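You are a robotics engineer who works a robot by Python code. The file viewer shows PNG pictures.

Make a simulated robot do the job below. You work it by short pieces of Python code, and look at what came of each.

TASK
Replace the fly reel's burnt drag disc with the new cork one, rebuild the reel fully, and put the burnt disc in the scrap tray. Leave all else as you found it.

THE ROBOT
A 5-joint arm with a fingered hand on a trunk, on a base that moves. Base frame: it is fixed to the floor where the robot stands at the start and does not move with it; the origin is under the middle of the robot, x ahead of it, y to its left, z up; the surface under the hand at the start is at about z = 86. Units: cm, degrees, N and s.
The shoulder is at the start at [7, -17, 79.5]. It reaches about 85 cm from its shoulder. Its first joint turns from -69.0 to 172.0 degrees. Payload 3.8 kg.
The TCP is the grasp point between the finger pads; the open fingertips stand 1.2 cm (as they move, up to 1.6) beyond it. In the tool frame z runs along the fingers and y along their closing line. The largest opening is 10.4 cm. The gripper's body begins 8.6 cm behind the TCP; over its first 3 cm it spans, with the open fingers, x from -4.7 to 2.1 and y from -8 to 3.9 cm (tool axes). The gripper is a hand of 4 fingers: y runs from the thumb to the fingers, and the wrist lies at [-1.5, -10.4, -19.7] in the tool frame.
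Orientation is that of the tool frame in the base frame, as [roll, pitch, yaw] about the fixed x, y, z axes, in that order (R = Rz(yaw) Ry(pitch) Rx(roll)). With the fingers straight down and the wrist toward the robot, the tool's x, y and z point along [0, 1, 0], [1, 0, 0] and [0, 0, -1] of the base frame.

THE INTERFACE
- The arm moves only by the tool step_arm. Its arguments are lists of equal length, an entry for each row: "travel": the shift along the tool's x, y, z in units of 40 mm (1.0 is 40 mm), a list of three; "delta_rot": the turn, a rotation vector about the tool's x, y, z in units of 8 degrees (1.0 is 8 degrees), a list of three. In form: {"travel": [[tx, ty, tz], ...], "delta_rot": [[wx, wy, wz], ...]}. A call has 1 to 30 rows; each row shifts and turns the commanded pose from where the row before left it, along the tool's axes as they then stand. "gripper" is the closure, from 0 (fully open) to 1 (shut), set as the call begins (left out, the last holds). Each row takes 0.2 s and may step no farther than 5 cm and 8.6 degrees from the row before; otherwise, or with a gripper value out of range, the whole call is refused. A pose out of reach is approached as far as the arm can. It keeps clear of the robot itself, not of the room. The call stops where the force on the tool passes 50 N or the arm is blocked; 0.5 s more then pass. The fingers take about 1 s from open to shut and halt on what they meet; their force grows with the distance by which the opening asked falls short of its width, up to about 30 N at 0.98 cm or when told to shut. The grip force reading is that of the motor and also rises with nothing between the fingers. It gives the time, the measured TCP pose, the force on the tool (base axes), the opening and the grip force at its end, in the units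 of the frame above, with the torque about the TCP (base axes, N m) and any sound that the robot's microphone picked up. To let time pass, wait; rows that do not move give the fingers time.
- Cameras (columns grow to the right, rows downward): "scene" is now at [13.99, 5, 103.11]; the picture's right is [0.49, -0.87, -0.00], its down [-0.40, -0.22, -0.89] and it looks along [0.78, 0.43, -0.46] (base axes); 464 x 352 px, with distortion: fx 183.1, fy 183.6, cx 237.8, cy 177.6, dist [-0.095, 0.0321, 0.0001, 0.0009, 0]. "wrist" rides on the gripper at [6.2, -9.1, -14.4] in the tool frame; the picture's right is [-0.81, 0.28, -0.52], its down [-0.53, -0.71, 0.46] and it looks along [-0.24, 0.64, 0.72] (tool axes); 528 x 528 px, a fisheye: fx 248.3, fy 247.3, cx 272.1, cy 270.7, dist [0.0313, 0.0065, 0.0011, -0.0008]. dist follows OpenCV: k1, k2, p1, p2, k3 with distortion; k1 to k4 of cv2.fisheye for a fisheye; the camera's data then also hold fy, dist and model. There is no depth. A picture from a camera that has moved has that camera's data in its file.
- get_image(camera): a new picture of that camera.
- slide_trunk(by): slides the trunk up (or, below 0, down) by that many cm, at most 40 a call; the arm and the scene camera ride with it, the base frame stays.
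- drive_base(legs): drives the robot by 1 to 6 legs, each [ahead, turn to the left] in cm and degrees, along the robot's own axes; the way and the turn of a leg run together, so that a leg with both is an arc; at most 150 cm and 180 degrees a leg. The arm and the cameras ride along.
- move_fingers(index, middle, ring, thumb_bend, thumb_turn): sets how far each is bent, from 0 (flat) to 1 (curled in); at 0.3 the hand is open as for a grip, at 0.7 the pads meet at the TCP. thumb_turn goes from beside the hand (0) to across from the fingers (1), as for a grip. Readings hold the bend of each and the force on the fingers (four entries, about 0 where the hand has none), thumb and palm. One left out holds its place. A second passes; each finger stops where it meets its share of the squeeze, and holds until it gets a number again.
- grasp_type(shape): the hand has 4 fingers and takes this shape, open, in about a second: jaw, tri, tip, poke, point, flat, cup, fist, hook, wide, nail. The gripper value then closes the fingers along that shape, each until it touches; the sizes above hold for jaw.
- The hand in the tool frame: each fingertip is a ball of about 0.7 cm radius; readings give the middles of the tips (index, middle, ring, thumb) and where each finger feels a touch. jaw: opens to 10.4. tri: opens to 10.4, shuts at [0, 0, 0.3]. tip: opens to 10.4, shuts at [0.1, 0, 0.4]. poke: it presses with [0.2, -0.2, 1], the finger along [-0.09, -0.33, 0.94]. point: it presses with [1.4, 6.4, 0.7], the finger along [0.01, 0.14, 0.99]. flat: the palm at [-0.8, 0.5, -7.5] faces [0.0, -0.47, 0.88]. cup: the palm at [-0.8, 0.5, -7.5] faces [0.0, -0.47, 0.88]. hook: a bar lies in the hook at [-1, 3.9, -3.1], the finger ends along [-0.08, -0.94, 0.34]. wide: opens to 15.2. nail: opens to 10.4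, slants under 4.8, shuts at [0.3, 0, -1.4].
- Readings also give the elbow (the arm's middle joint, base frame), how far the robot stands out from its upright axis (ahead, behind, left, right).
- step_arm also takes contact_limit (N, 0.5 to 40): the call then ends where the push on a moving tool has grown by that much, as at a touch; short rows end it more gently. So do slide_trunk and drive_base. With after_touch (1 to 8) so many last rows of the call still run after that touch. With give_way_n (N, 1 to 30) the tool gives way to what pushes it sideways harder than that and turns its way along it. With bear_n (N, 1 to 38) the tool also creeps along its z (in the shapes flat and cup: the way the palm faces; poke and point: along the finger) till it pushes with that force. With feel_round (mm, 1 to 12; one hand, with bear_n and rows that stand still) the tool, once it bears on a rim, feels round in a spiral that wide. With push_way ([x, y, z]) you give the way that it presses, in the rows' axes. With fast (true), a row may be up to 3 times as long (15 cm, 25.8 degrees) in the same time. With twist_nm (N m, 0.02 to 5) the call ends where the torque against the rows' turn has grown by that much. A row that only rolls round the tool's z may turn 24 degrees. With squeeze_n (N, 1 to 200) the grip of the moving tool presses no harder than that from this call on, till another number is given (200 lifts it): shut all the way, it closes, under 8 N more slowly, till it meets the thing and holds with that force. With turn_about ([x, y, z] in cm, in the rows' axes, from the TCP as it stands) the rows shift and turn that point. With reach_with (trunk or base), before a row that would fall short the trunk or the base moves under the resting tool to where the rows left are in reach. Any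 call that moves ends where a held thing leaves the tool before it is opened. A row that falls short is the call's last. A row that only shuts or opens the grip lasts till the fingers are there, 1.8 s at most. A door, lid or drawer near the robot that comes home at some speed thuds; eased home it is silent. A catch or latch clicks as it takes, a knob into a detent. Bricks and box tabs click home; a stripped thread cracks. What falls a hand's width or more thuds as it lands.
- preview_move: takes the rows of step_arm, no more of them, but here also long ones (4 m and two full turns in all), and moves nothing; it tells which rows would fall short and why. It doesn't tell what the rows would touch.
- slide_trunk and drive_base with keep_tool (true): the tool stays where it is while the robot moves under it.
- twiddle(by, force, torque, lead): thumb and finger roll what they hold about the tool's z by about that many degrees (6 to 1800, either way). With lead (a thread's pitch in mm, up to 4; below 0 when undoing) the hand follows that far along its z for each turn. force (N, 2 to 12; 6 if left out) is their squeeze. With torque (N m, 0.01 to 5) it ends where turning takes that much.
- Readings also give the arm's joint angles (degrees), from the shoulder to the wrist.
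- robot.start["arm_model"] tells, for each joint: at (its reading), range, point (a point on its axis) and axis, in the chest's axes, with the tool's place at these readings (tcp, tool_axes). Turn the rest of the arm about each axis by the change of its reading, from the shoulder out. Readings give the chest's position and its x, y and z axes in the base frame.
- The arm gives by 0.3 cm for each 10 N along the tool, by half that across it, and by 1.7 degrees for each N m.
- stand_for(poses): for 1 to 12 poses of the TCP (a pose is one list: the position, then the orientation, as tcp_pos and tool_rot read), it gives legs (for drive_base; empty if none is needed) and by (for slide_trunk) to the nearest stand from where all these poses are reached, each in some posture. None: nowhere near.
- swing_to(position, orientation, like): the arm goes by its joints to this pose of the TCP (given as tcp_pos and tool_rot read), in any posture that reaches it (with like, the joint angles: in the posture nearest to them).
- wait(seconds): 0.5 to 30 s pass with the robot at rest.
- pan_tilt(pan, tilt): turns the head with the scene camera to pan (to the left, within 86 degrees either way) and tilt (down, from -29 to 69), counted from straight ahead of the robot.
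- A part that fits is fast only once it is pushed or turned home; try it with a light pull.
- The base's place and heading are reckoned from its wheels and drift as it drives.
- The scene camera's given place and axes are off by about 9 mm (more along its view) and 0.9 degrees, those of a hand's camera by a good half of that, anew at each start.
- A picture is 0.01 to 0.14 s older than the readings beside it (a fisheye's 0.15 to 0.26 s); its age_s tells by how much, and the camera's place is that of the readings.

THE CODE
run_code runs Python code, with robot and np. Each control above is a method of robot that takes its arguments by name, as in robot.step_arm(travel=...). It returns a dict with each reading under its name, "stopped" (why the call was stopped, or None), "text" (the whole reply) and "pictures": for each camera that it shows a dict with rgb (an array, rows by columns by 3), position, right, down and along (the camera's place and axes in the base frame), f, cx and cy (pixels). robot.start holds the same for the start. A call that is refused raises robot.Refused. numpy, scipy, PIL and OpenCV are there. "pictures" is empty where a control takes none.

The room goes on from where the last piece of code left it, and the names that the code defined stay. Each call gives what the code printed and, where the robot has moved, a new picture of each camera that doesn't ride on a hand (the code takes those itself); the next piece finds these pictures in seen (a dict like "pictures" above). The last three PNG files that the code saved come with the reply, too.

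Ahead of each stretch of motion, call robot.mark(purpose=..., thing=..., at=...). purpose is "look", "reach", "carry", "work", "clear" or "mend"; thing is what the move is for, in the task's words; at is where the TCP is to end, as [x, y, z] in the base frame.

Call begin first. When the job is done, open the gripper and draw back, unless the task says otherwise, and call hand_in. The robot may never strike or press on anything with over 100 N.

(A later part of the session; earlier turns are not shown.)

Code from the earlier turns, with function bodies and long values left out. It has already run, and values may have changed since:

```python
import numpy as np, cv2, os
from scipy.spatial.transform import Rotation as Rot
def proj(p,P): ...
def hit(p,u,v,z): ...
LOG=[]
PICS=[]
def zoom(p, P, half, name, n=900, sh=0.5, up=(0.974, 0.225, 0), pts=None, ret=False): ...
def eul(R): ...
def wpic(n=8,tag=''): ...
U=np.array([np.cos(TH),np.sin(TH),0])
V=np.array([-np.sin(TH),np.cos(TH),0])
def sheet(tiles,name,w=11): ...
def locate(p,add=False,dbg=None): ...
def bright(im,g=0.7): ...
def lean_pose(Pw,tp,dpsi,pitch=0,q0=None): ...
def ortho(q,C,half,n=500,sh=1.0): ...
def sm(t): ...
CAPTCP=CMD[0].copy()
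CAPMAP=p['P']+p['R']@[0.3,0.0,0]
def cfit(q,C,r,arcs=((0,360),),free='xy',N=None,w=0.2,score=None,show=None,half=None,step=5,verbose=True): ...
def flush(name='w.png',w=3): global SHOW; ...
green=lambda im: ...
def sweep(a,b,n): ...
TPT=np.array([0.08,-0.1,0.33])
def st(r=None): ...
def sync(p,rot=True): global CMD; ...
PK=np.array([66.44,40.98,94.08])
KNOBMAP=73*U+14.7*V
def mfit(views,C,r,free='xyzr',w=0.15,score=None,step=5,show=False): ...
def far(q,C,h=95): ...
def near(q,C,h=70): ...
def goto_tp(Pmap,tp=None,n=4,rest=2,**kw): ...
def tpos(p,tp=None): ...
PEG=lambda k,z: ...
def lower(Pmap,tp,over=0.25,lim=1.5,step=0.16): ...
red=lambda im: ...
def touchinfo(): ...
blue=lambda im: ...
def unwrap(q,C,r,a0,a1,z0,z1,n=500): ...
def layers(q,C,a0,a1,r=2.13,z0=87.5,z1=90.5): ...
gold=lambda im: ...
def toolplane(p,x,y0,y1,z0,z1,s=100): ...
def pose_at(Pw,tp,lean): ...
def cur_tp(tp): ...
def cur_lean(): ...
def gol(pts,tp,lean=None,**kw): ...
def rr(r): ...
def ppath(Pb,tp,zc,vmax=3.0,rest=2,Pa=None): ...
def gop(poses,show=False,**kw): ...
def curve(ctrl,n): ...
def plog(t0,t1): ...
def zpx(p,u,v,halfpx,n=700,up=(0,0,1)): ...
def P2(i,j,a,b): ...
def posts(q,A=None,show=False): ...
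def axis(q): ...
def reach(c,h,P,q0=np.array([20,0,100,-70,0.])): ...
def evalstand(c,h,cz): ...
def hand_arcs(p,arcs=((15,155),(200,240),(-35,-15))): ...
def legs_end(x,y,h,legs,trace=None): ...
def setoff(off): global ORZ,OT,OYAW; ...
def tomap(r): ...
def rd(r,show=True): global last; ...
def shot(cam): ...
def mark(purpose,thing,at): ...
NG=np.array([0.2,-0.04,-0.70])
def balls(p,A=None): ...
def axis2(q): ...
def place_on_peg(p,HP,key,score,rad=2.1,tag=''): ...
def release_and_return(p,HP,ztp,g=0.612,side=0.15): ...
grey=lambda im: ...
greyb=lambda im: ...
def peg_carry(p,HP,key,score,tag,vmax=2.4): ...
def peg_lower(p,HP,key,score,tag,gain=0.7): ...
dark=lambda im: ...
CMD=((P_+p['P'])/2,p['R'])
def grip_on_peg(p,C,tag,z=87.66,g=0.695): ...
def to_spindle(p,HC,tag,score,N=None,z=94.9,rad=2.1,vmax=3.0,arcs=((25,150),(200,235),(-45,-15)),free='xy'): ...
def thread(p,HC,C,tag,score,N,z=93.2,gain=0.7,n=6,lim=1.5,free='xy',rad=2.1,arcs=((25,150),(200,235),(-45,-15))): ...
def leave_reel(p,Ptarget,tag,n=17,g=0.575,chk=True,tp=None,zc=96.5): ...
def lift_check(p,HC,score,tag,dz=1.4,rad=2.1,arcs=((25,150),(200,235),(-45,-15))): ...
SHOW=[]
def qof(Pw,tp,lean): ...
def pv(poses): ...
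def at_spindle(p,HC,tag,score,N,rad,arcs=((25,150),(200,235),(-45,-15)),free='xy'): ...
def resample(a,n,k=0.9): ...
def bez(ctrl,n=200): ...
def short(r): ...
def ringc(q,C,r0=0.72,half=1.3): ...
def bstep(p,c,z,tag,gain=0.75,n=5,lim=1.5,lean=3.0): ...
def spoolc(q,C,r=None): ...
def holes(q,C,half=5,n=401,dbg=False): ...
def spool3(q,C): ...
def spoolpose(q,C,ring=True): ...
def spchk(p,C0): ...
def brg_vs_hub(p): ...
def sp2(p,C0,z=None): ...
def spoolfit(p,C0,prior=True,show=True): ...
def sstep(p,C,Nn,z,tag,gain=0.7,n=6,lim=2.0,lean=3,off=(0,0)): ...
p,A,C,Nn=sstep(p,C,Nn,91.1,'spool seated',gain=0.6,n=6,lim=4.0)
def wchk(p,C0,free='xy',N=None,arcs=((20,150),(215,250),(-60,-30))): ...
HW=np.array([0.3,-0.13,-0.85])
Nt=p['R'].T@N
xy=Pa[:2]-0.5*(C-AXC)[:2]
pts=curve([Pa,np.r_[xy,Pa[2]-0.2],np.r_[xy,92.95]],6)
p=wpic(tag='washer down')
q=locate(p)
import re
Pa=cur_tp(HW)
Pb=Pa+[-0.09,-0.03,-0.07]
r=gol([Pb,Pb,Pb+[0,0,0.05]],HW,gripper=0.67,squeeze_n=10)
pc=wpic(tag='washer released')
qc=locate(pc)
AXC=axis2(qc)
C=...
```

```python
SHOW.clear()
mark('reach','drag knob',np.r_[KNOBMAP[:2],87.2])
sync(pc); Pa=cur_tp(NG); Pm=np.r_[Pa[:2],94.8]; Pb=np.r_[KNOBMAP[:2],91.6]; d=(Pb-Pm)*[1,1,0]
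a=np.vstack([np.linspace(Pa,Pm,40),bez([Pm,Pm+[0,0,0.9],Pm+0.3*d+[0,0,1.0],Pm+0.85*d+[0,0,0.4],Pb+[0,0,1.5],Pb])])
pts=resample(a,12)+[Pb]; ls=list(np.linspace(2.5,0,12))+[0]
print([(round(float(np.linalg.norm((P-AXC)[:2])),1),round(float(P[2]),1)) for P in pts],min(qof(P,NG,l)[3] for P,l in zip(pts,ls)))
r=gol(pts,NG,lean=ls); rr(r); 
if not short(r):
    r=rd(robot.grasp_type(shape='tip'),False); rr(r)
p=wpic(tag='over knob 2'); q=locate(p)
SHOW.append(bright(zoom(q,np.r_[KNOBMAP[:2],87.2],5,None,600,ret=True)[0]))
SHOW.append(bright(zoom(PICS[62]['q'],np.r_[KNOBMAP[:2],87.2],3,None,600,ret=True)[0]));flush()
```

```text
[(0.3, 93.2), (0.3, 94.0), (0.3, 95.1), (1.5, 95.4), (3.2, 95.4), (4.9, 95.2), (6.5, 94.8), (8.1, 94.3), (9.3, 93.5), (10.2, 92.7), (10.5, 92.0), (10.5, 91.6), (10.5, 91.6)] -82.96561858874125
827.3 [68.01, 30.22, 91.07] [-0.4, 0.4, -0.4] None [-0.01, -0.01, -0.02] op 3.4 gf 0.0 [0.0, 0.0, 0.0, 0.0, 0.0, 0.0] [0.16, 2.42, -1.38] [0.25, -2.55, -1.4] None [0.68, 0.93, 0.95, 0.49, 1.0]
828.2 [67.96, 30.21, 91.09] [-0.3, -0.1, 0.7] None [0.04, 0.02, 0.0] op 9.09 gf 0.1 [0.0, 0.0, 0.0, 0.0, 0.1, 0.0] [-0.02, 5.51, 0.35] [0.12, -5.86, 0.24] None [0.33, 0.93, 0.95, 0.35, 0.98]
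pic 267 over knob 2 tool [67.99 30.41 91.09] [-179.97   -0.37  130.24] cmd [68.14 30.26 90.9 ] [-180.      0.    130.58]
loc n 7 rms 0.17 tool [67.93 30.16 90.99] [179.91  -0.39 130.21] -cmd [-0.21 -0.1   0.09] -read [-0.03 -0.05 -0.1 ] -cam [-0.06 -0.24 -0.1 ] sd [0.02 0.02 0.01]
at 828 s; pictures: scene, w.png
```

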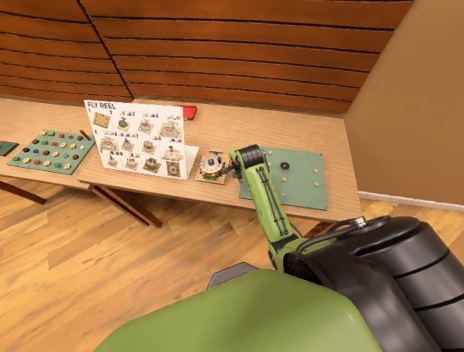

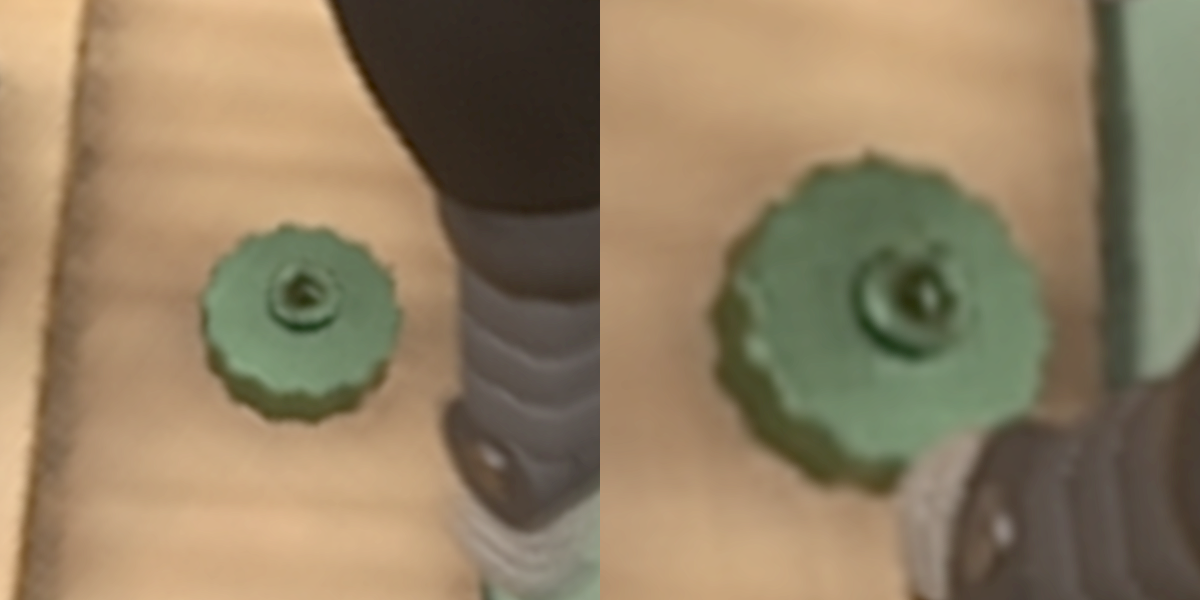

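```python
KC,kr=mfit([(q,far(q,np.r_[KNOBMAP[:2],87.2],100)[1]),(PICS[62]['q'],far(PICS[62]['q'],np.r_[KNOBMAP[:2],87.2],80)[1])],np.r_[KNOBMAP[:2],87.2],1.62,score=green,w=0.3,show=True,step=3)
for k in (59,60,61):
    P_=PICS[k]
    for z in (0,-0.15):
        c,_,_=cfit(P_['q'],tpos(P_,[0.08,0,z]),kr,arcs=hand_arcs(P_,((20,150),(-50,-20))),free='xy',score=green,w=0.3,verbose=False); print(k,(P_['R'].T@(c-P_['P'])).round(2))
PKn=np.r_[AXC[:2],94.0]
for d in (40,35,30,25,20,0,-20,-30,-40,-45,-50):
    (P_,R_),qq,e=lean_pose(PKn,TPT,d); print(d,eul(R_),qq.round(1),round(e,3))
flush()
```

```text
mfit [67.9  30.33 87.11] r 1.644 inl 110/121 rms 0.025
59 [-0.    0.01 -0.  ]
59 [ 0.01 -0.06 -0.15]
60 [0.02 0.04 0.  ]
60 [ 0.08 -0.08 -0.15]
61 [0.01 0.03 0.  ]
61 [ 0.07 -0.09 -0.15]
40 [ 180.     38.66 -173.21] [ 10.4 -13.7 102.5 -63.1 -70.4] 0.0
35 [-180.     29.66 -178.21] [ 14.5 -12.4 100.5 -70.5 -60.1] 0.0
30 [-180.     23.4   176.79] [ 17.  -11.5  98.8 -74.4 -51.9] 0.0
25 [-180.     18.38  171.79] [ 18.8 -10.7  97.4 -76.8 -44.6] 0.0
20 [180.    14.08 166.79] [ 19.9 -10.1  96.4 -78.4 -37.8] 0.0
0 [180.     0.   146.79] [ 21.3  -8.2  95.1 -80.3 -12.7] 0.0
-20 [-180.    -13.27  126.79] [ 18.7  -6.8  97.4 -77.7  11.2] 0.0
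-30 [180.   -20.89 116.79] [ 16.   -6.3  99.5 -74.1  23.3] 0.0
-40 [-180.    -30.13  106.79] [ 11.9  -6.  101.8 -67.7  35.8] 0.0
-45 [180.   -35.77 101.79] [  9.3  -6.  102.8 -62.7  42.4] 0.0
-50 [180.   -42.48  96.79] [  6.2  -6.1 103.3 -55.8  49.2] 0.0
at 828 s; pictures: w.png
```

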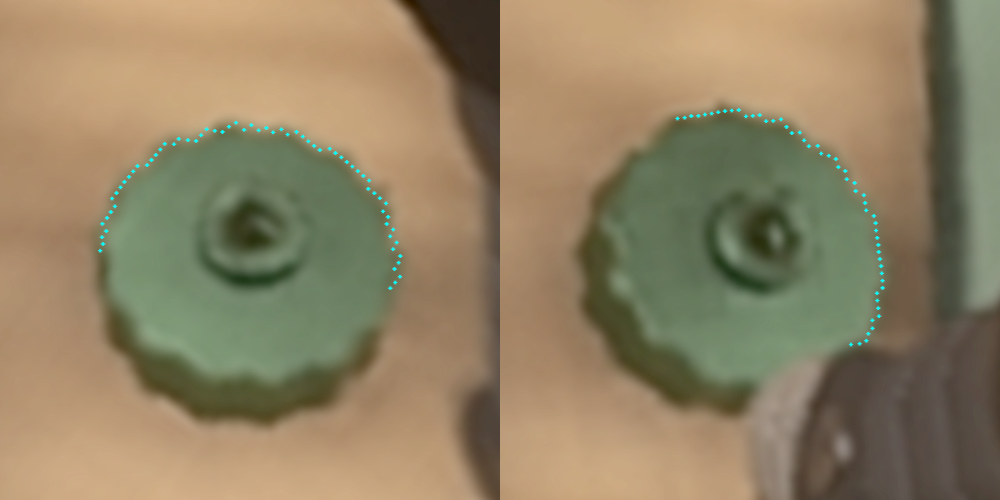

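```python
TK=np.array([0.04,-0.05,0.0]); KC=np.r_[KC[:2],87.15]
sync(p); Pa=cur_tp(TK); Pb=np.r_[(Pa+0.9*(KC-Pa))[:2],87.17]
r=gol([Pa-[0,0,0.1]]+curve([Pa,np.r_[Pb[:2],Pa[2]-1],Pb],7)[1:]+[Pb]*2,TK,lean=0,gripper=0.57,squeeze_n=6); rr(r); short(r)
p=wpic(tag='at knob 2'); q=locate(p)
def kchk(p,C0,free='xy',N=None):
    C,r_,N=cfit(p['q'],C0,1.644,arcs=hand_arcs(p,((20,130),(-60,-20))),free=free,score=green,w=0.3,show=True,half=3.5,N=N,step=3); print('in tool',(p['R'].T@(C-p['P'])).round(2)); return C,N
C,N=kchk(p,KC); flush()
```

```text
832.3 [67.99, 30.37, 87.13] [0.6, 0.3, 1.2] [0.08, 0.15, 0.97] [0.0, -0.02, -0.02] op 4.43 gf 0.1 [1.3, 0.0, 0.1, 0.0, 0.2, 0.1] [-0.03, 2.92, 0.38] [-0.05, -2.86, 0.24] [[0.32, 3.09, 1.22], None, None, [0.41, -3.28, 1.25]] [0.53, 0.93, 0.95, 0.53, 1.0]
pic 268 at knob 2 tool [67.96 30.45 87.16] [179.93   0.09 131.12] cmd [67.96 30.31 87.17] [-180.      0.    131.07]
loc n 5 rms 0.21 tool [68.02 30.35 87.13] [180.    -0.29 131.16] -cmd [ 0.06  0.04 -0.04] -read [ 0.03 -0.02  0.  ] -cam [ 0.06 -0.1  -0.02] sd [0.03 0.03 0.02]
circle [67.86 30.32 87.15] r 1.644 tilt [0. 0.] inl 42/51 rms 0.023
in tool [ 0.09 -0.13 -0.02]
at 832 s; pictures: scene, w.png
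```

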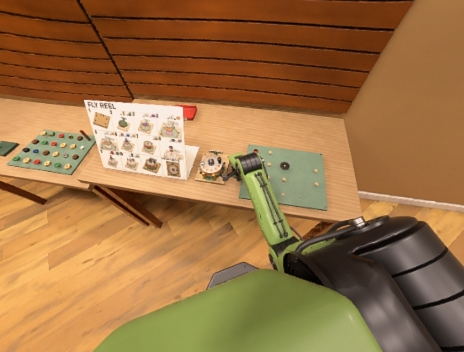

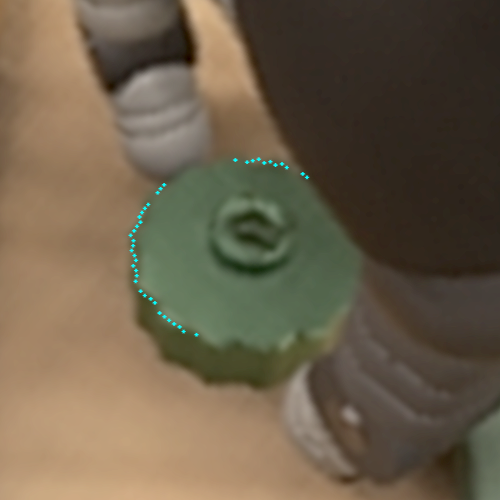

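```python
sync(p); Pa=cur_tp(TK); Pb=Pa+0.04*CMD[1][:,0]-0.08*CMD[1][:,1]+[0,0,0.08]
r=gol([Pb]*5,TK,lean=0,gripper=0.80,squeeze_n=8); rr(r); short(r)
p=wpic(tag='knob pinched 2'); q=locate(p); C,N=kchk(p,KC); flush()
```

```text
833.7 [67.94, 30.35, 87.38] [0.1, 0.4, -0.3] [0.14, 0.0, 0.09] [-0.02, -0.01, 0.02] op 3.1 gf 7.9 [6.2, 0.0, 0.0, 0.0, 6.1, 0.0] [0.01, 2.12, 0.37] [-0.07, -2.21, 0.17] [[0.05, 1.61, 0.42], None, None, [-0.03, -1.61, 0.15]] [0.59, 0.99, 1.0, 0.57, 1.0]
pic 269 knob pinched 2 tool [68.04 30.46 87.28] [179.92   0.1  131.1 ] cmd [67.93 30.32 87.21] [180.     0.   131.12]
loc n 5 rms 0.19 tool [68.01 30.3  87.24] [179.97  -0.19 131.13] -cmd [ 0.08 -0.03  0.03] -read [ 0.07 -0.05 -0.14] -cam [-0.04 -0.16 -0.04] sd [0.03 0.03 0.02]
circle [67.91 30.29 87.15] r 1.644 tilt [0. 0.] inl 39/51 rms 0.023
in tool [ 0.06 -0.08  0.09]
at 834 s; pictures: scene, w.png
```

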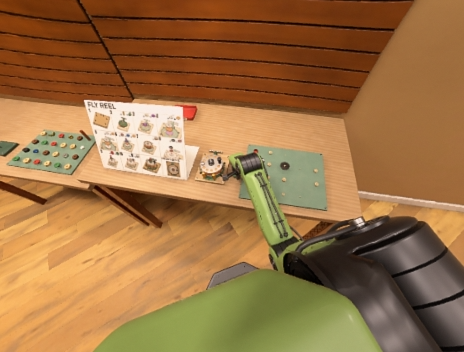

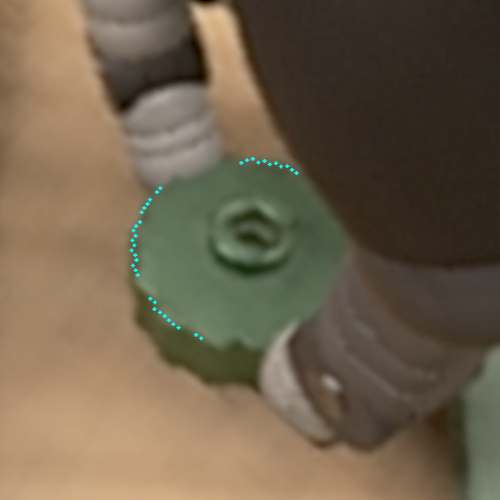

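```python
mark('carry','drag knob',np.r_[AXC[:2],94.6])
sync(p); Pa=cur_tp(TK); Pb=Pa+[0,0,1.6]
r=gol(curve([Pa,Pb],4)+[Pb]*2,TK,lean=0); rr(r); short(r)
p=wpic(tag='knob lifted 2'); q=locate(p); C,N=kchk(p,tpos(p,[0.06,-0.05,0.08]),free='xyt'); flush()
```

```text
835.0 [68.09, 30.28, 88.83] [0.4, 0.2, -0.4] [-0.09, -0.4, 0.01] [0.01, 0.03, 0.02] op 3.1 gf 7.9 [6.3, 0.0, 0.1, 0.0, 6.2, 0.1] [0.01, 2.12, 0.37] [-0.07, -2.21, 0.17] [[0.02, 1.58, 0.46], None, None, [0.0, -1.6, 0.2]] [0.59, 1.0, 1.0, 0.57, 1.0]
pic 270 knob lifted 2 tool [67.98 30.37 88.9 ] [179.95   0.13 131.26] cmd [68.01 30.3  88.84] [180.     0.   130.91]
loc n 7 rms 0.20 tool [67.99 30.3  88.84] [-179.97   -0.03  131.11] -cmd [-0.02 -0.   -0.  ] -read [-0.1   0.02  0.01] -cam [ 0.01 -0.08 -0.06] sd [0.03 0.03 0.01]
circle [67.88 30.29 88.76] r 1.644 tilt [1.1 0.7] inl 39/51 rms 0.025
in tool [ 0.07 -0.09  0.08]
at 835 s; pictures: scene, w.png
```

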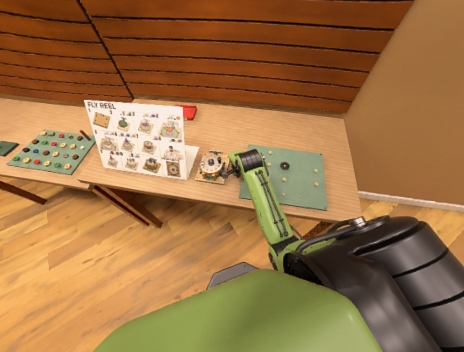

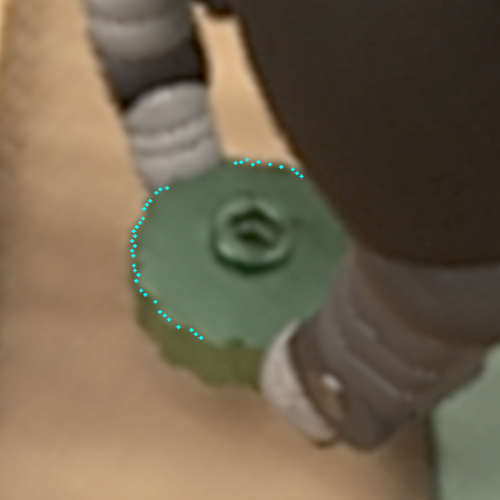

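```python
HK=np.array([0.06,-0.06,0.08])
sync(p); Pa=cur_tp(HK); Pb=np.r_[AXC[:2],95.8]; d=(Pb-Pa)*[1,1,0]
a=bez([Pa,Pa+[0,0,4.0],Pa+0.08*d+[0,0,8.0],Pa+0.45*d+[0,0,8.2],Pb+[0,0,0.9],Pb])
pts=resample(a,14)+[Pb]*2
print([(round(float(np.linalg.norm((P-AXC)[:2])),1),round(float(P[2]),1)) for P in pts],min(qof(P,HK,0)[3] for P in pts))
r=gol(pts,HK,lean=0); rr(r); short(r)
p=wpic(tag='knob over spindle'); q=locate(p); AXC=axis2(q)
C,N=kchk(p,tpos(p,HK),free='xyt'); print('err',(C-AXC).round(2)); flush()
```

```text
[(10.6, 89.1), (10.6, 89.8), (10.5, 90.8), (10.3, 92.0), (9.8, 93.3), (8.9, 94.6), (7.6, 95.6), (6.0, 96.2), (4.5, 96.4), (3.1, 96.5), (1.8, 96.4), (0.8, 96.3), (0.2, 96.0), (0.0, 95.8), (0.0, 95.8), (0.0, 95.8)] -86.91863740360304
838.5 [66.49, 40.92, 95.75] [0.2, 0.3, 0.3] [0.38, 0.03, 0.04] [0.01, -0.02, 0.02] op 3.1 gf 7.7 [6.2, 0.0, 0.0, 0.1, 6.2, 0.0] [0.01, 2.12, 0.37] [-0.07, -2.21, 0.17] [[0.01, 1.62, 0.43], None, None, [-0.05, -1.62, 0.19]] [0.59, 1.0, 1.0, 0.57, 1.0]
pic 271 knob over spindle tool [66.53 41.14 95.71] [-179.98   -0.11  146.95] cmd [66.41 40.8  95.88] [-180.    -0.   147.1]
loc n 8 rms 0.07 tool [66.5  41.01 95.65] [179.98  -0.11 147.01] -cmd [ 0.09  0.22 -0.23] -read [ 0.01  0.09 -0.1 ] -cam [-0.03 -0.13 -0.06] sd [0.02 0.03 0.01]
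axis [66.33 40.79  0.  ] L 4.19
circle [66.42 41.03 95.57] r 1.644 tilt [1.4 5.3] inl 41/51 rms 0.024
in tool [ 0.07 -0.03  0.08]
err [ 0.09  0.24 95.57]
at 839 s; pictures: scene, w.png
```

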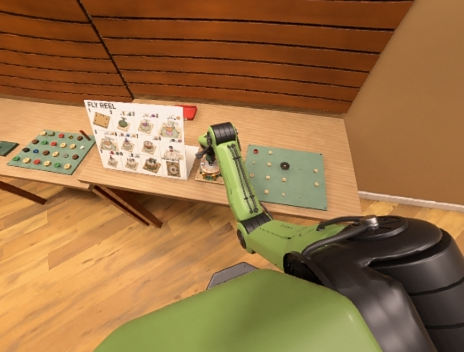

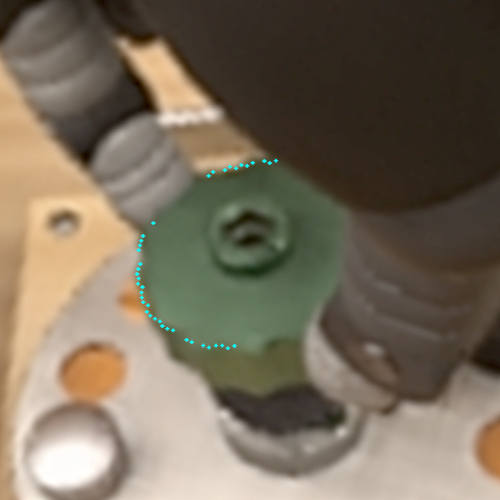

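```python
HK=np.array([0.05,-0.05,0.10])
def kstep(p,z,tag,gain=0.8,n=4,lim=None,off=(0,0),**kw):
    sync(p); Pa=cur_tp(HK); xy=Pa[:2]-gain*((Pa-AXC)[:2]-np.array(off))
    pts=curve([Pa,np.r_[xy,Pa[2]-0.03],np.r_[xy,Pa[2]-0.06],np.r_[xy,z]],n)
    if lim: kw['contact_limit']=lim
    r=gol(pts+[pts[-1]]*2,HK,lean=0,**kw); rr(r); short(r)
    p=wpic(tag=tag); q=locate(p); A=axis2(q)
    print('knob',tpos(p,HK).round(2),'err',(tpos(p,HK)-A)[:2].round(2))
    C,r_,N=cfit(p['q'],tpos(p,HK),1.644,arcs=hand_arcs(p,((30,130),)),free='xy',score=green,w=0.3,show=True,half=3.5,step=3); print('in tool',(p['R'].T@(C-p['P'])).round(2))
    return p,A
p,AXC=kstep(p,95.45,'knob above tip'); flush()
```

```text
839.8 [66.36, 40.74, 95.76] [0.4, -0.4, -0.3] [-0.35, 0.13, -0.56] [0.01, -0.01, 0.02] op 3.1 gf 7.8 [6.2, 0.1, 0.0, 0.0, 6.2, 0.0] [0.01, 2.12, 0.37] [-0.07, -2.21, 0.17] [[0.03, 1.6, 0.47], None, None, [-0.03, -1.65, 0.21]] [0.59, 1.0, 1.0, 0.57, 1.0]
pic 272 knob above tip tool [66.45 40.8  95.79] [-179.93   -0.06  146.86] cmd [66.42 40.84 95.55] [-180.      0.    147.08]
loc n 8 rms 0.08 tool [66.42 40.74 95.72] [179.95  -0.01 146.95] -cmd [ 0.   -0.11  0.17] -read [ 0.06 -0.   -0.04] -cam [-0.03 -0.06 -0.07] sd [0.02 0.03 0.01]
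axis [66.34 40.78  0.  ] L 4.15
knob [66.35 40.72 95.62] err [ 0.01 -0.06]
circle [66.36 40.73 95.62] r 1.644 tilt [0. 0.] inl 26/34 rms 0.023
in tool [ 0.05 -0.05  0.1 ]
at 840 s; pictures: scene, w.png
```

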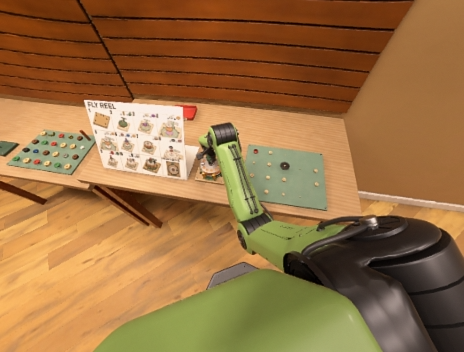

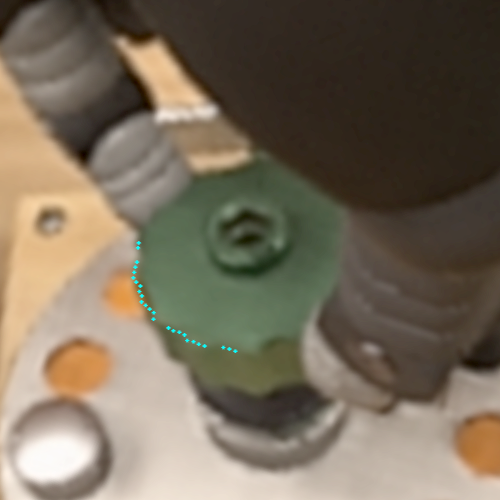

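```python
p,AXC=kstep(p,94.45,'knob on thread start',gain=0.6,n=8,lim=2.0); flush()
```

```text
842.2 [66.25, 40.79, 94.65] [1.1, 0.1, 0.6] None [0.01, -0.01, 0.0] op 3.11 gf 8.0 [6.7, 0.1, 0.0, 0.0, 6.3, 0.1] [0.01, 2.12, 0.37] [-0.07, -2.21, 0.17] [[0.03, 1.59, 0.38], None, None, [0.02, -1.59, 0.14]] [0.59, 1.0, 1.0, 0.57, 1.0]
!! stopped in row 9: the force on the tool changed by as much as was asked; the commanded pose now lies on the row's line, as far along as the tool got []
pic 273 knob on thread start tool [66.35 40.88 94.72] [-179.91   -0.06  146.87] cmd [66.42 40.77 94.55] [-180.      0.    146.82]
loc n 8 rms 0.08 tool [66.38 40.8  94.59] [179.97  -0.01 146.91] -cmd [-0.04  0.03  0.04] -read [ 0.13  0.01 -0.06] -cam [ 0.03 -0.07 -0.14] sd [0.02 0.02 0.01]
axis [66.31 40.78  0.  ] L 4.19
knob [66.31 40.79 94.49] err [-0.    0.01]
circle [66.31 40.78 94.49] r 1.644 tilt [0. 0.] inl 29/34 rms 0.021
in tool [ 0.05 -0.06  0.1 ]
at 842 s; pictures: scene, w.png
```

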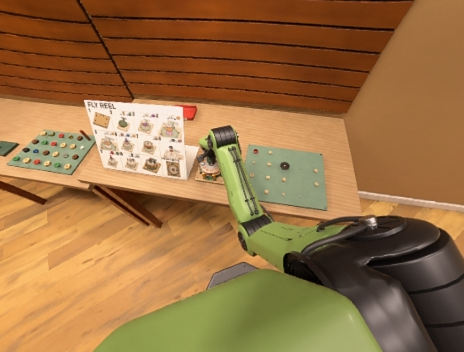

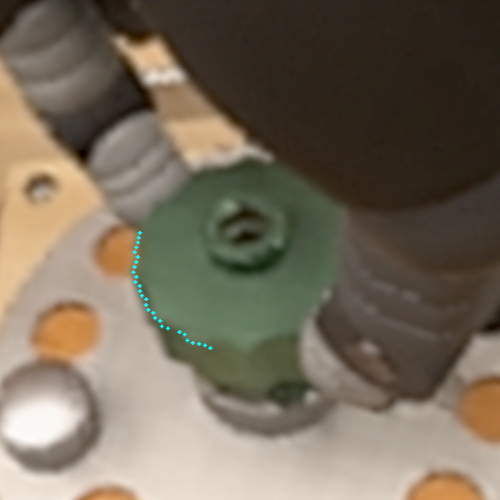

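```python
mark('work','drag knob',np.r_[AXC[:2],94.3])
TPT=np.array([0.02,-0.04,0.28]); sync(p)
PK=cur_tp(TPT); print(PK); PK[2]-=0.06
ds=sweep(0,-22,6)
r=gop([lean_pose(PK,TPT,d)[0] for d in list(ds)+[-22]]); st(); short(r)
p=wpic(tag='knob first turn'); q=locate(p); print('pinch',tpos(p,TPT).round(2),axis2(q))
SHOW.append(bright(zoom(q,np.r_[AXC[:2],94],4,None,600,ret=True)[0])); flush()
```

```text
[66.34 40.78 94.31]
t 843.8  tcp [66.3, 40.74, 94.61] [179.6, -14.7, np.float64(124.94)] F [-0.5, 0.5, 1.4] T [0.0, -0.01, 0.06] open 3.08 ff [7.1, 0.1, 0.1, 6.1] tips [0.01, 2.12, 0.37] [-0.07, -2.21, 0.17] cz 134.31 {'touch': [[-0.03, 1.71, 0.37], None, None, [0.04, -1.57, 0.23]]}
pic 274 knob first turn tool [66.45 40.74 94.61] [179.56 -14.84 124.75] cmd [66.42 40.73 94.51] [180.   -14.74 124.91]
loc n 9 rms 0.11 tool [66.4  40.71 94.53] [179.84 -13.68 126.38] -cmd [-0.02 -0.02  0.01] -read [ 0.1  -0.03 -0.08] -cam [-0.05 -0.03 -0.09] sd [0.02 0.03 0.01]
axis [66.35 40.79  0.  ] L 4.19
pinch [66.32 40.76 94.26] [66.35 40.79  0.  ]
at 844 s; pictures: scene, w.png
```

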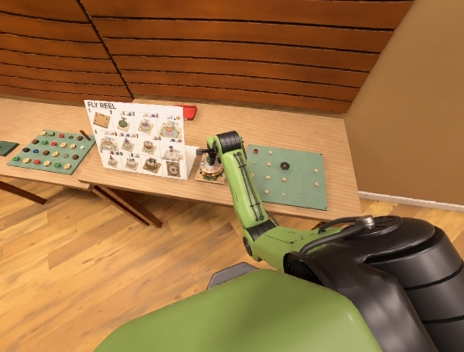

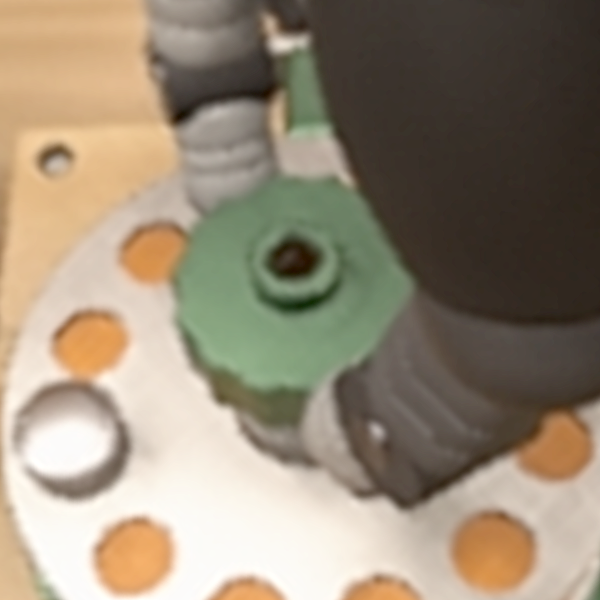

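```python
PK=np.r_[AXC[:2]+[0.02,0.0],94.05]
ds=sweep(-22,24,9)
r=gop([lean_pose(PK+[0,0,0.2],TPT,-22)[0]]+[lean_pose(PK+[0,0,0.2*(1-(i+1)/9)],TPT,d)[0] for i,d in enumerate(ds)]+[lean_pose(PK,TPT,24)[0]]*2,gripper=0.58); st(); short(r)
p=wpic(tag='knob after first turn'); q=locate(p); A=axis2(q); print('pinch',tpos(p,TPT).round(2))
SHOW.append(bright(zoom(q,np.r_[AXC[:2],94],4,None,600,ret=True)[0]))
C,r_,N=cfit(q,np.r_[A[:2],94.52],1.644,arcs=hand_arcs(p,((10,140),)),free='xy',score=green,w=0.3,show=True,half=3.5,step=3)
flush()
```

```text
Traceback (most recent call last):
  File "code348", line 3, in <module>
    r=gop([lean_pose(PK+[0,0,0.2],TPT,-22)[0]]+[lean_pose(PK+[0,0,0.2*(1-(i+1)/9)],TPT,d)[0] for i,d in enumerate(ds)]+[lean_pose(PK,TPT,24)[0]]*2,gripper=0.58); st(); short(r)
  File "code163", line 3, in gop
    if 'every row is in reach' not in pv['text']: raise RuntimeError(pv['text'])
                                                  ^^^^^^^^^^^^^^^^^^^^^^^^^^^^^^
RuntimeError: would fall short: row 10 (row 10: the arm would meet the robot's body; short by 0.0 cm and 4.0 degrees; no clear posture reaches the last pose from here; with reach_with the robot looks for a place from which the rows are in reach)
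fingertips at the last pose, as now bent (base frame): [[66.9, 42.3, 94.0], [65.4, 40.1, 100.3], [66.7, 39.6, 101.3], [66.1, 38.0, 94.2]]
at 844 s; pictures: scene
```

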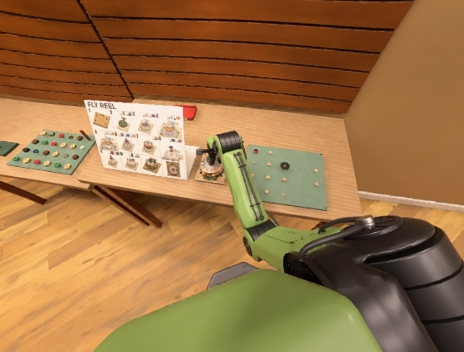

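```python
for b in (22,20,19,18,16):
    ds=sweep(-22,b,9); print(b,pv([lean_pose(PK,TPT,d)[0] for d in ds])[:120])
for b in (-42,-45,-48):
    ds=sweep(-22,b,6); print(b,pv([lean_pose(PK,TPT,d)[0] for d in ds])[:120])
def steps(a,b,n):
    ps=[lean_pose(PK,TPT,d)[0] for d in [a]+list(sweep(a,b,n))]
    return max(np.degrees(Rot.from_matrix(ps[i][1].T@ps[i+1][1]).magnitude()) for i in range(n))
for n in (10,11,12,13): print(n,steps(18,-44,n))
```

```text
22 would fall short: row 9 (row 9: the arm would meet the robot's body; short by 0.0 cm and 3.0 degrees; the last pose is i
20 every row is in reach
19 every row is in reach
18 every row is in reach
16 every row is in reach
-42 every row is in reach
-45 every row is in reach
-48 every row is in reach
10 9.520715242227674
11 8.62986377907605
12 7.939277398159342
13 7.3136455859567135
at 844 s; pictures: scene
```

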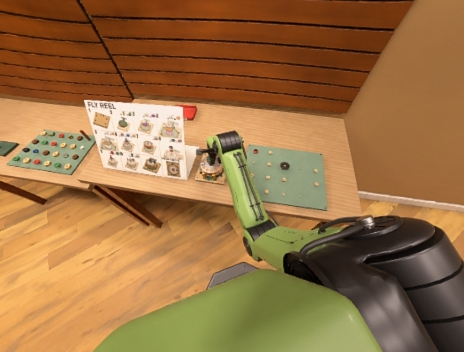

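```python
ds=sweep(-22,18,8)
r=gop([lean_pose(PK+[0,0,0.2],TPT,-22)[0]]+[lean_pose(PK+[0,0,0.2*(1-(i+1)/8)],TPT,d)[0] for i,d in enumerate(ds)]+[lean_pose(PK,TPT,18)[0]]*2,gripper=0.58); st(); short(r)
p=wpic(tag='knob after first turn'); q=locate(p); A=axis2(q); print('pinch',tpos(p,TPT).round(2))
SHOW.append(bright(zoom(q,np.r_[AXC[:2],94],4,None,600,ret=True)[0]))
C,r_,N=cfit(q,np.r_[A[:2],94.52],1.644,arcs=hand_arcs(p,((10,140),)),free='xy',score=green,w=0.3,show=True,half=3.5,step=3)
flush()
```

```text
t 847.0  tcp [66.3, 40.83, 94.42] [179.8, 12.5, np.float64(164.64)] F [0.0, 0.3, -1.0] T [-0.04, 0.0, 0.01] open 4.36 ff [0.1, 0.0, 0.0, 0.0] tips [0.0, 2.78, 0.36] [-0.07, -2.86, 0.29] cz 134.31 {'mean force': [-0.2, 0.16, 0.13]}
pic 275 knob after first turn tool [66.26 40.9  94.36] [179.85  12.64 164.8 ] cmd [66.3  40.83 94.33] [-180.     12.54  164.88]
loc n 8 rms 0.12 tool [66.33 40.86 94.3 ] [179.86  12.7  164.72] -cmd [ 0.03  0.04 -0.03] -read [ 0.03  0.03 -0.12] -cam [ 0.07 -0.03 -0.06] sd [0.03 0.02 0.01]
axis [66.27 40.74  0.  ] L 4.15
pinch [66.36 40.82 94.02]
circle [66.2  40.7  94.52] r 1.644 tilt [0. 0.] inl 29/44 rms 0.020
Traceback (most recent call last):
  File "code350", line 6, in <module>
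    flush()
    ~~~~~^^
  File "code74", line 42, in flush
    if SHOW: sheet(SHOW,name,min(w,len(SHOW)))
             ~~~~~^^^^^^^^^^^^^^^^^^^^^^^^^^^^
  File "code15", line 56, in sheet
    Image.fromarray(np.vstack([np.hstack(tiles[i:i+w]) for i in range(0,len(tiles),w)])).save(name)
                               ~~~~~~~~~^^^^^^^^^^^^^^
ValueError: all the input array dimensions except for the concatenation axis must match exactly, but along dimension 0, the array at index 0 has size 600 and the array at index 1 has size 500
at 847 s; pictures: scene
```

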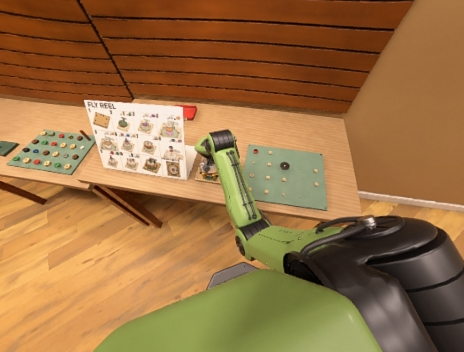

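```python
def flush(name='w.png',w=3):
    global SHOW
    if SHOW:
        n=max(s.shape[0] for s in SHOW); T_=[cv2.resize(s,(n,n)) for s in SHOW]; sheet(T_,name,min(w,len(T_)))
    SHOW=[]
flush()
for k in (58,):
    qq=PICS[k]['q']; Ak=axis2(qq); cfit(qq,np.r_[Ak[:2],94.52],1.644,arcs=hand_arcs(PICS[k],((10,140),)),free='xy',score=green,w=0.3,step=3)
```

```text
axis [66.44 41.03  0.  ] L 4.15
circle [66.45 40.94 94.52] r 1.644 tilt [0. 0.] inl 35/44 rms 0.023
at 847 s; pictures: w.png
```

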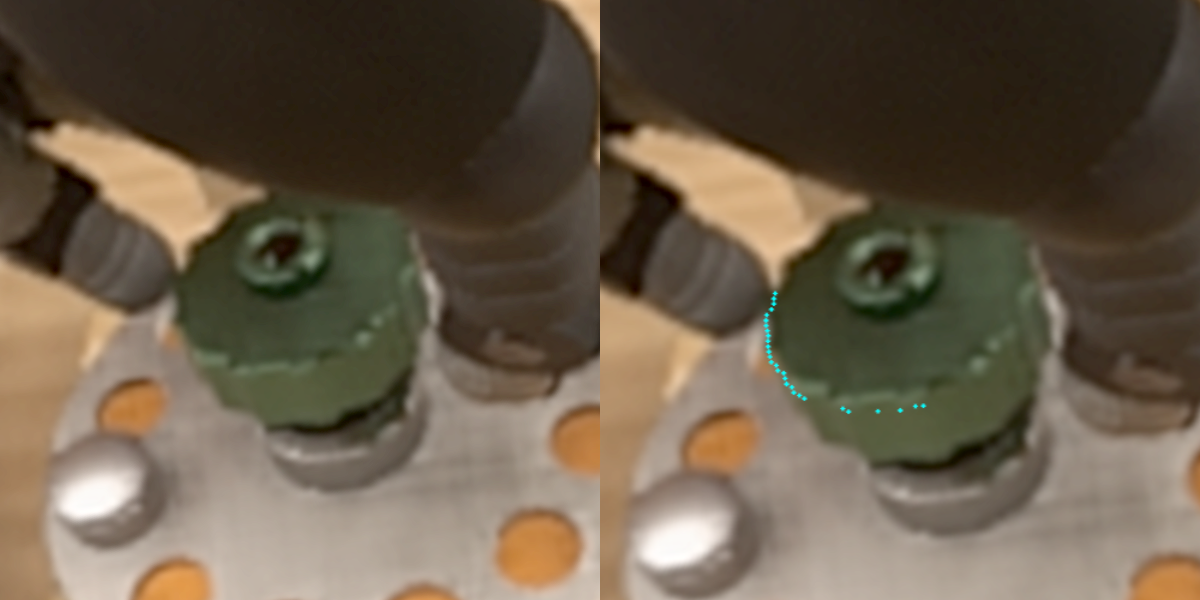

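```python
def tstroke(a,b,drop,n=12,sq=8,pull=0,press=0.0,rest=1,**kw):
    global PK
    ds=sweep(a,b,n)
    poses=[lean_pose(PK,TPT,a)[0]]+[lean_pose(PK-[0,0,drop*(i+1)/n+press*min(1,(i+1)/3)],TPT,d)[0] for i,d in enumerate(ds)]
    PK=PK-[0,0,drop]
    if pull: poses+=[lean_pose(PK+[0,0,pull],TPT,b)[0]]*4
    else: poses+=[poses[-1]]*(rest-1)
    r=gop(poses,gripper=0.8,squeeze_n=sq,**kw); st(); short(r); return r
def tback(a,b,n=12,g=0.6,rest=0):
    ds=sweep(a,b,n)
    poses=[lean_pose(PK,TPT,a)[0]]+[lean_pose(PK,TPT,d)[0] for d in ds]
    r=gop(poses+[poses[-1]]*rest,gripper=g); st(); short(r); return r
sync(p); PK=np.r_[66.31,40.76,94.05]
r=tstroke(18,-28,0.013,n=9,press=0.08,pull=0.15)
p=wpic(tag='knob stroke 2'); q=locate(p); A=axis2(q); print('pinch',tpos(p,TPT).round(2))
SHOW.append(bright(zoom(q,np.r_[AXC[:2],94],4,None,600,ret=True)[0])); flush()
```

```text
t 850.3  tcp [66.25, 40.76, 94.62] [180.0, -19.3, np.float64(119.04)] F [-0.5, 3.0, -0.1] T [0.0, -0.01, 0.02] open 3.31 ff [2.9, 0.1, 0.0, 1.4] tips [-0.07, 2.34, 0.32] [-0.05, -2.28, 0.3] cz 134.35 {'mean force': [-0.35, 1.94, 0.06], 'touch': [[-0.22, 1.79, 0.28], None, None, [-0.25, -1.65, 0.18]]}
pic 276 knob stroke 2 tool [66.41 40.81 94.58] [180.   -19.25 119.03] cmd [66.4  40.68 94.44] [180.   -19.3  118.92]
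loc n 9 rms 0.11 tool [66.38 40.69 94.46] [179.89 -19.22 119.08] -cmd [-0.02  0.01  0.01] -read [ 0.13 -0.07 -0.16] -cam [-0.03 -0.12 -0.13] sd [0.02 0.02 0.01]
axis [66.41 40.73  0.  ] L 4.24
pinch [66.29 40.77 94.2 ]
at 850 s; pictures: scene, w.png
```

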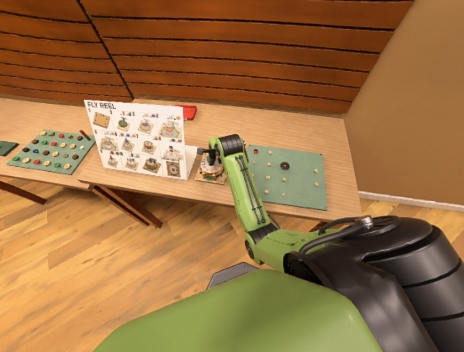

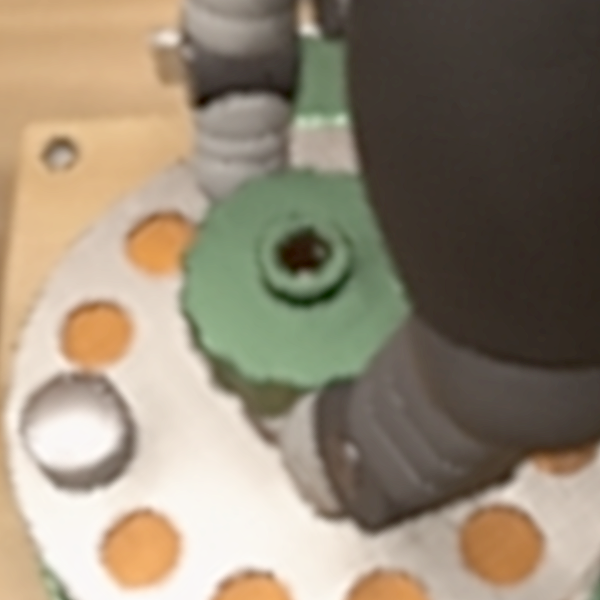

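```python
for k in (273,274,275,276,57,58):
    qq=PICS[k]['q']; Ak=axis2(qq); im=bright(ortho(qq,np.r_[Ak[:2],94.52],2.5,500)); cv2.circle(im,(250,250),164,(0,255,255),1); cv2.circle(im,(250,250),2,(0,255,255),1)
    u,v=hit(qq,*proj(qq,np.r_[Ak[:2],94.92]),94.52)[:2]-Ak[:2]; d=np.array([u,v,0]); cv2.circle(im,(int(250-100*d@V),int(250-100*d@U)),55,(255,0,255),1)
    SHOW.append(im)
flush()
print([(l['time'],l['opening'],l['finger forces'][0],l['finger forces'][4],l.get('mean force')) for l in LOG if 160<l['time']<362 and l['shape']=='tip' and l['opening']<3.5])
```

```text
axis [66.31 40.78  0.  ] L 4.19
axis [66.35 40.79  0.  ] L 4.19
axis [66.27 40.74  0.  ] L 4.15
axis [66.41 40.73  0.  ] L 4.24
axis [66.35 40.97  0.  ] L 4.18
axis [66.44 41.03  0.  ] L 4.15
[(163.9, 2.9, 6.3, 7.3, [-0.44, -0.62, -1.98]), (171.0, 2.9, 6.8, 8.7, None), (179.5, 2.79, 7.6, 9.0, [-0.56, -1.58, -1.84]), (186.6, 2.99, 8.0, 8.6, None), (194.7, 2.83, 8.9, 7.8, None), (203.1, 2.85, 7.5, 8.0, [-0.28, -0.22, -3.31]), (210.3, 3.16, 2.9, 4.1, None), (218.2, 2.39, 7.8, 9.1, None), (227.1, 2.98, 5.4, 5.5, [0.44, -0.05, -2.41]), (234.6, 2.98, 6.3, 8.5, None), (242.5, 2.92, 5.8, 8.6, None), (251.0, 2.88, 7.1, 8.5, [-0.4, -1.37, -1.86]), (258.5, 2.94, 6.8, 8.5, None), (266.4, 2.95, 4.9, 5.7, None), (274.4, 3.09, 7.1, 8.1, [0.72, -2.03, -1.82]), (282.5, 3.0, 2.9, 3.2, None), (290.7, 3.25, 2.0, 4.1, None), (299.1, 2.89, 6.9, 7.8, [0.12, -1.38, -2.17]), (307.5, 2.93, 6.8, 8.6, [-0.65, -1.87, -1.22]), (308.4, 2.98, 7.4, 7.4, [-0.01, -0.18, -3.56]), (315.6, 2.74, 7.8, 8.8, None), (323.4, 2.69, 7.2, 9.4, None), (331.9, 2.89, 7.6, 7.6, [0.14, 0.29, -3.51]), (339.1, 2.97, 7.3, 9.2, None), (347.2, 2.35, 6.0, 7.1, None), (355.8, 3.2, 2.8, 3.3, [-0.9, -0.36, -0.33]), (360.8, 2.94, 8.4, 9.6, [-0.69, -0.12, -0.05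])]
at 850 s; pictures: w.png
```

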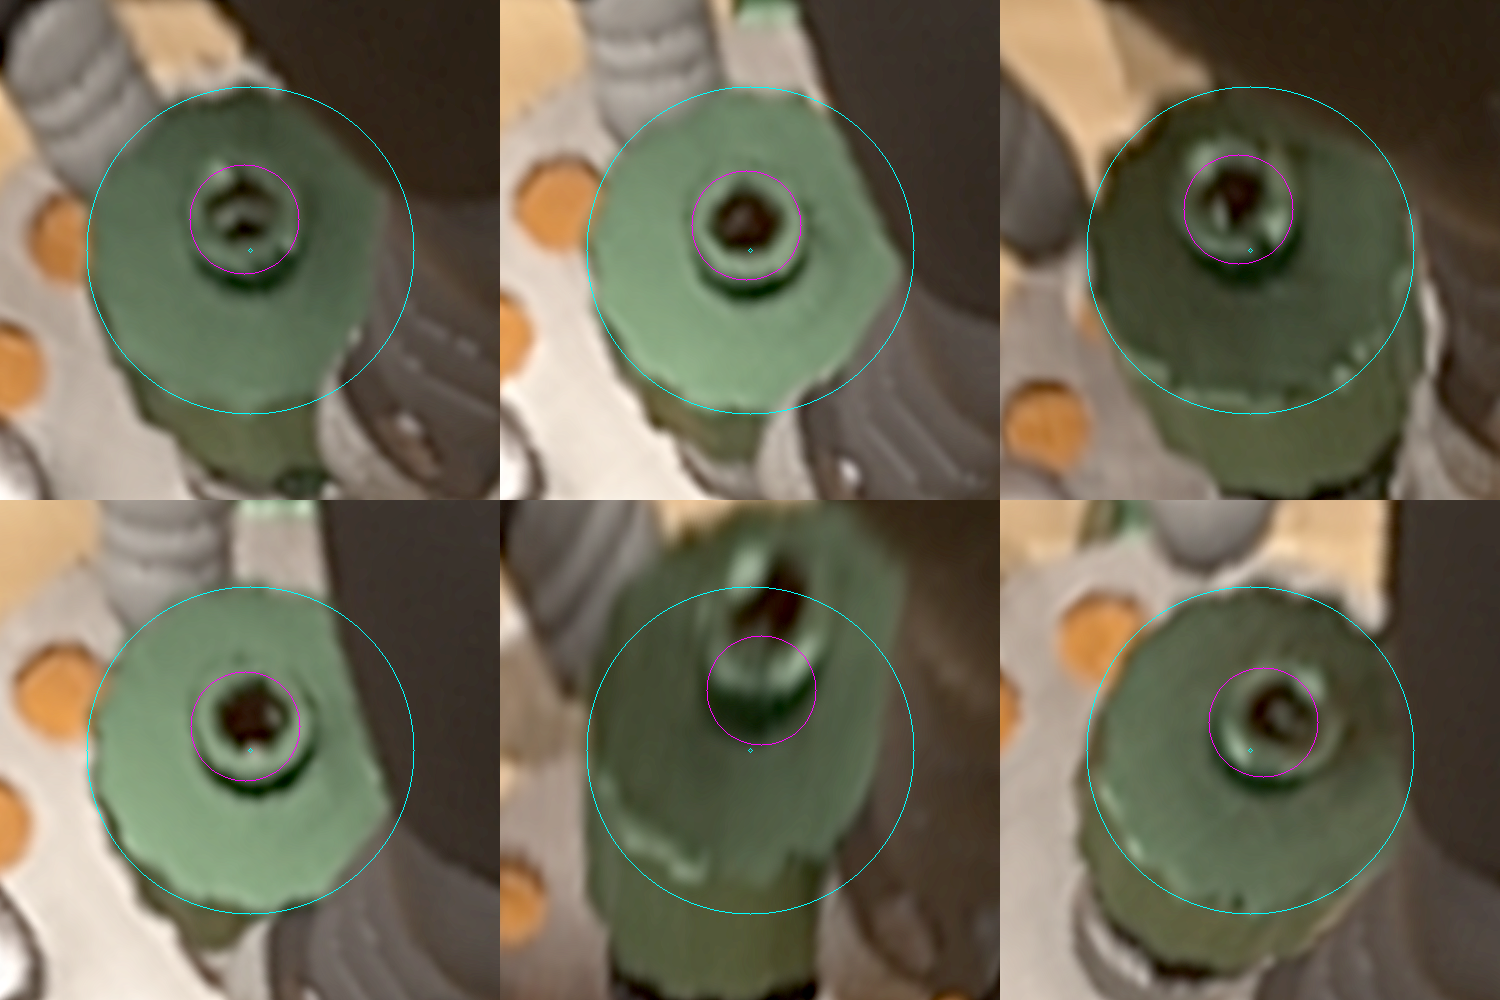

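```python
def tstroke(a,b,drop,n=12,sq=9,pull=0,press=0.0,rest=1,**kw):
    global PK
    ds=sweep(a,b,n)
    poses=[CMD]+[lean_pose(PK-[0,0,drop*(i+1)/n+press*min(1,(i+1)/3)],TPT,d)[0] for i,d in enumerate(ds)]
    PK=PK-[0,0,drop]
    if pull: poses+=[lean_pose(PK+[0,0,pull],TPT,b)[0]]*4
    else: poses+=[poses[-1]]*(rest-1)
    r=gop(poses,gripper=1.0,squeeze_n=sq,**kw); st(); short(r); return r
sync(p); PK=np.r_[66.32,40.76,94.04]
tback(-28,18,n=9)
tstroke(18,-34,0.014,n=10,press=0.1,rest=1)
tback(-34,18,n=10)
r=tstroke(18,-34,0.014,n=10,press=0.1,pull=0.18)
p=wpic(tag='knob stroke 4'); q=locate(p); A=axis2(q); print('pinch',tpos(p,TPT).round(2))
def kview(p,z=94.52):
    qq=p['q']; Ak=axis2(qq); im=bright(ortho(qq,np.r_[Ak[:2],z],2.5,500)); cv2.circle(im,(250,250),164,(0,255,255),1); cv2.circle(im,(250,250),2,(0,255,255),1)
    u,v=hit(qq,*proj(qq,np.r_[Ak[:2],z+0.4]),z)[:2]-Ak[:2]; d=np.array([u,v,0]); cv2.circle(im,(int(250-100*d@V),int(250-100*d@U)),55,(255,0,255),1)
    SHOW.append(im); SHOW.append(bright(zoom(qq,np.r_[Ak[:2],93],7,None,500,ret=True)[0]))
kview(p); flush()
```

```text
t 852.8  tcp [66.34, 40.89, 94.38] [-179.9, 12.6, np.float64(164.94)] F [0.5, -1.0, -0.3] T [0.03, -0.01, -0.02] open 4.18 ff [0.1, 0.0, 0.0, 0.0] tips [-0.11, 2.8, 0.45] [0.04, -2.77, 0.26] cz 134.41 {}
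t 856.1  tcp [66.48, 40.68, 94.33] [-179.8, -24.3, np.float64(112.84)] F [1.4, 1.0, 1.1] T [0.02, -0.02, 0.02] open 2.69 ff [8.5, 0.0, 0.0, 6.9] tips [-0.12, 2.1, 0.37] [0.07, -2.2, 0.28] cz 134.41 {'touch': [[0.03, 1.75, 0.51], None, None, [0.02, -1.6, 0.27]]}
t 858.6  tcp [66.27, 40.75, 94.34] [179.9, 12.5, np.float64(164.74)] F [-0.2, 0.1, 0.5] T [0.01, -0.02, -0.02] open 4.19 ff [0.1, 0.1, 0.0, 0.0] tips [-0.04, 2.86, 0.39] [-0.08, -2.84, 0.26] cz 134.41 {}
t 863.2  tcp [66.42, 40.58, 94.65] [179.9, -24.0, np.float64(113.24)] F [0.1, 0.5, 0.1] T [0.0, -0.01, -0.01] open 2.68 ff [7.7, 0.1, 0.0, 7.4] tips [0.0, 2.12, 0.34] [-0.01, -2.15, 0.3] cz 134.48 {'mean force': [0.57, 0.28, -0.42], 'touch': [[0.11, 1.57, 0.42], None, None, [-0.01, -1.65, 0.25]]}
pic 277 knob stroke 4 tool [66.4  40.51 94.6 ] [179.9  -24.08 113.14] cmd [66.41 40.65 94.44] [-180.    -24.37  112.88]
loc n 8 rms 0.09 tool [66.43 40.55 94.37] [179.8  -24.11 113.23] -cmd [ 0.02 -0.1  -0.07] -read [ 0.01 -0.03 -0.28] -cam [ 0.03  0.04 -0.23] sd [0.02 0.02 0.01]
axis [66.35 40.73  0.  ] L 4.23
pinch [66.34 40.66 94.13]
axis [66.35 40.73  0.  ] L 4.23
at 863 s; pictures: scene, w.png
```

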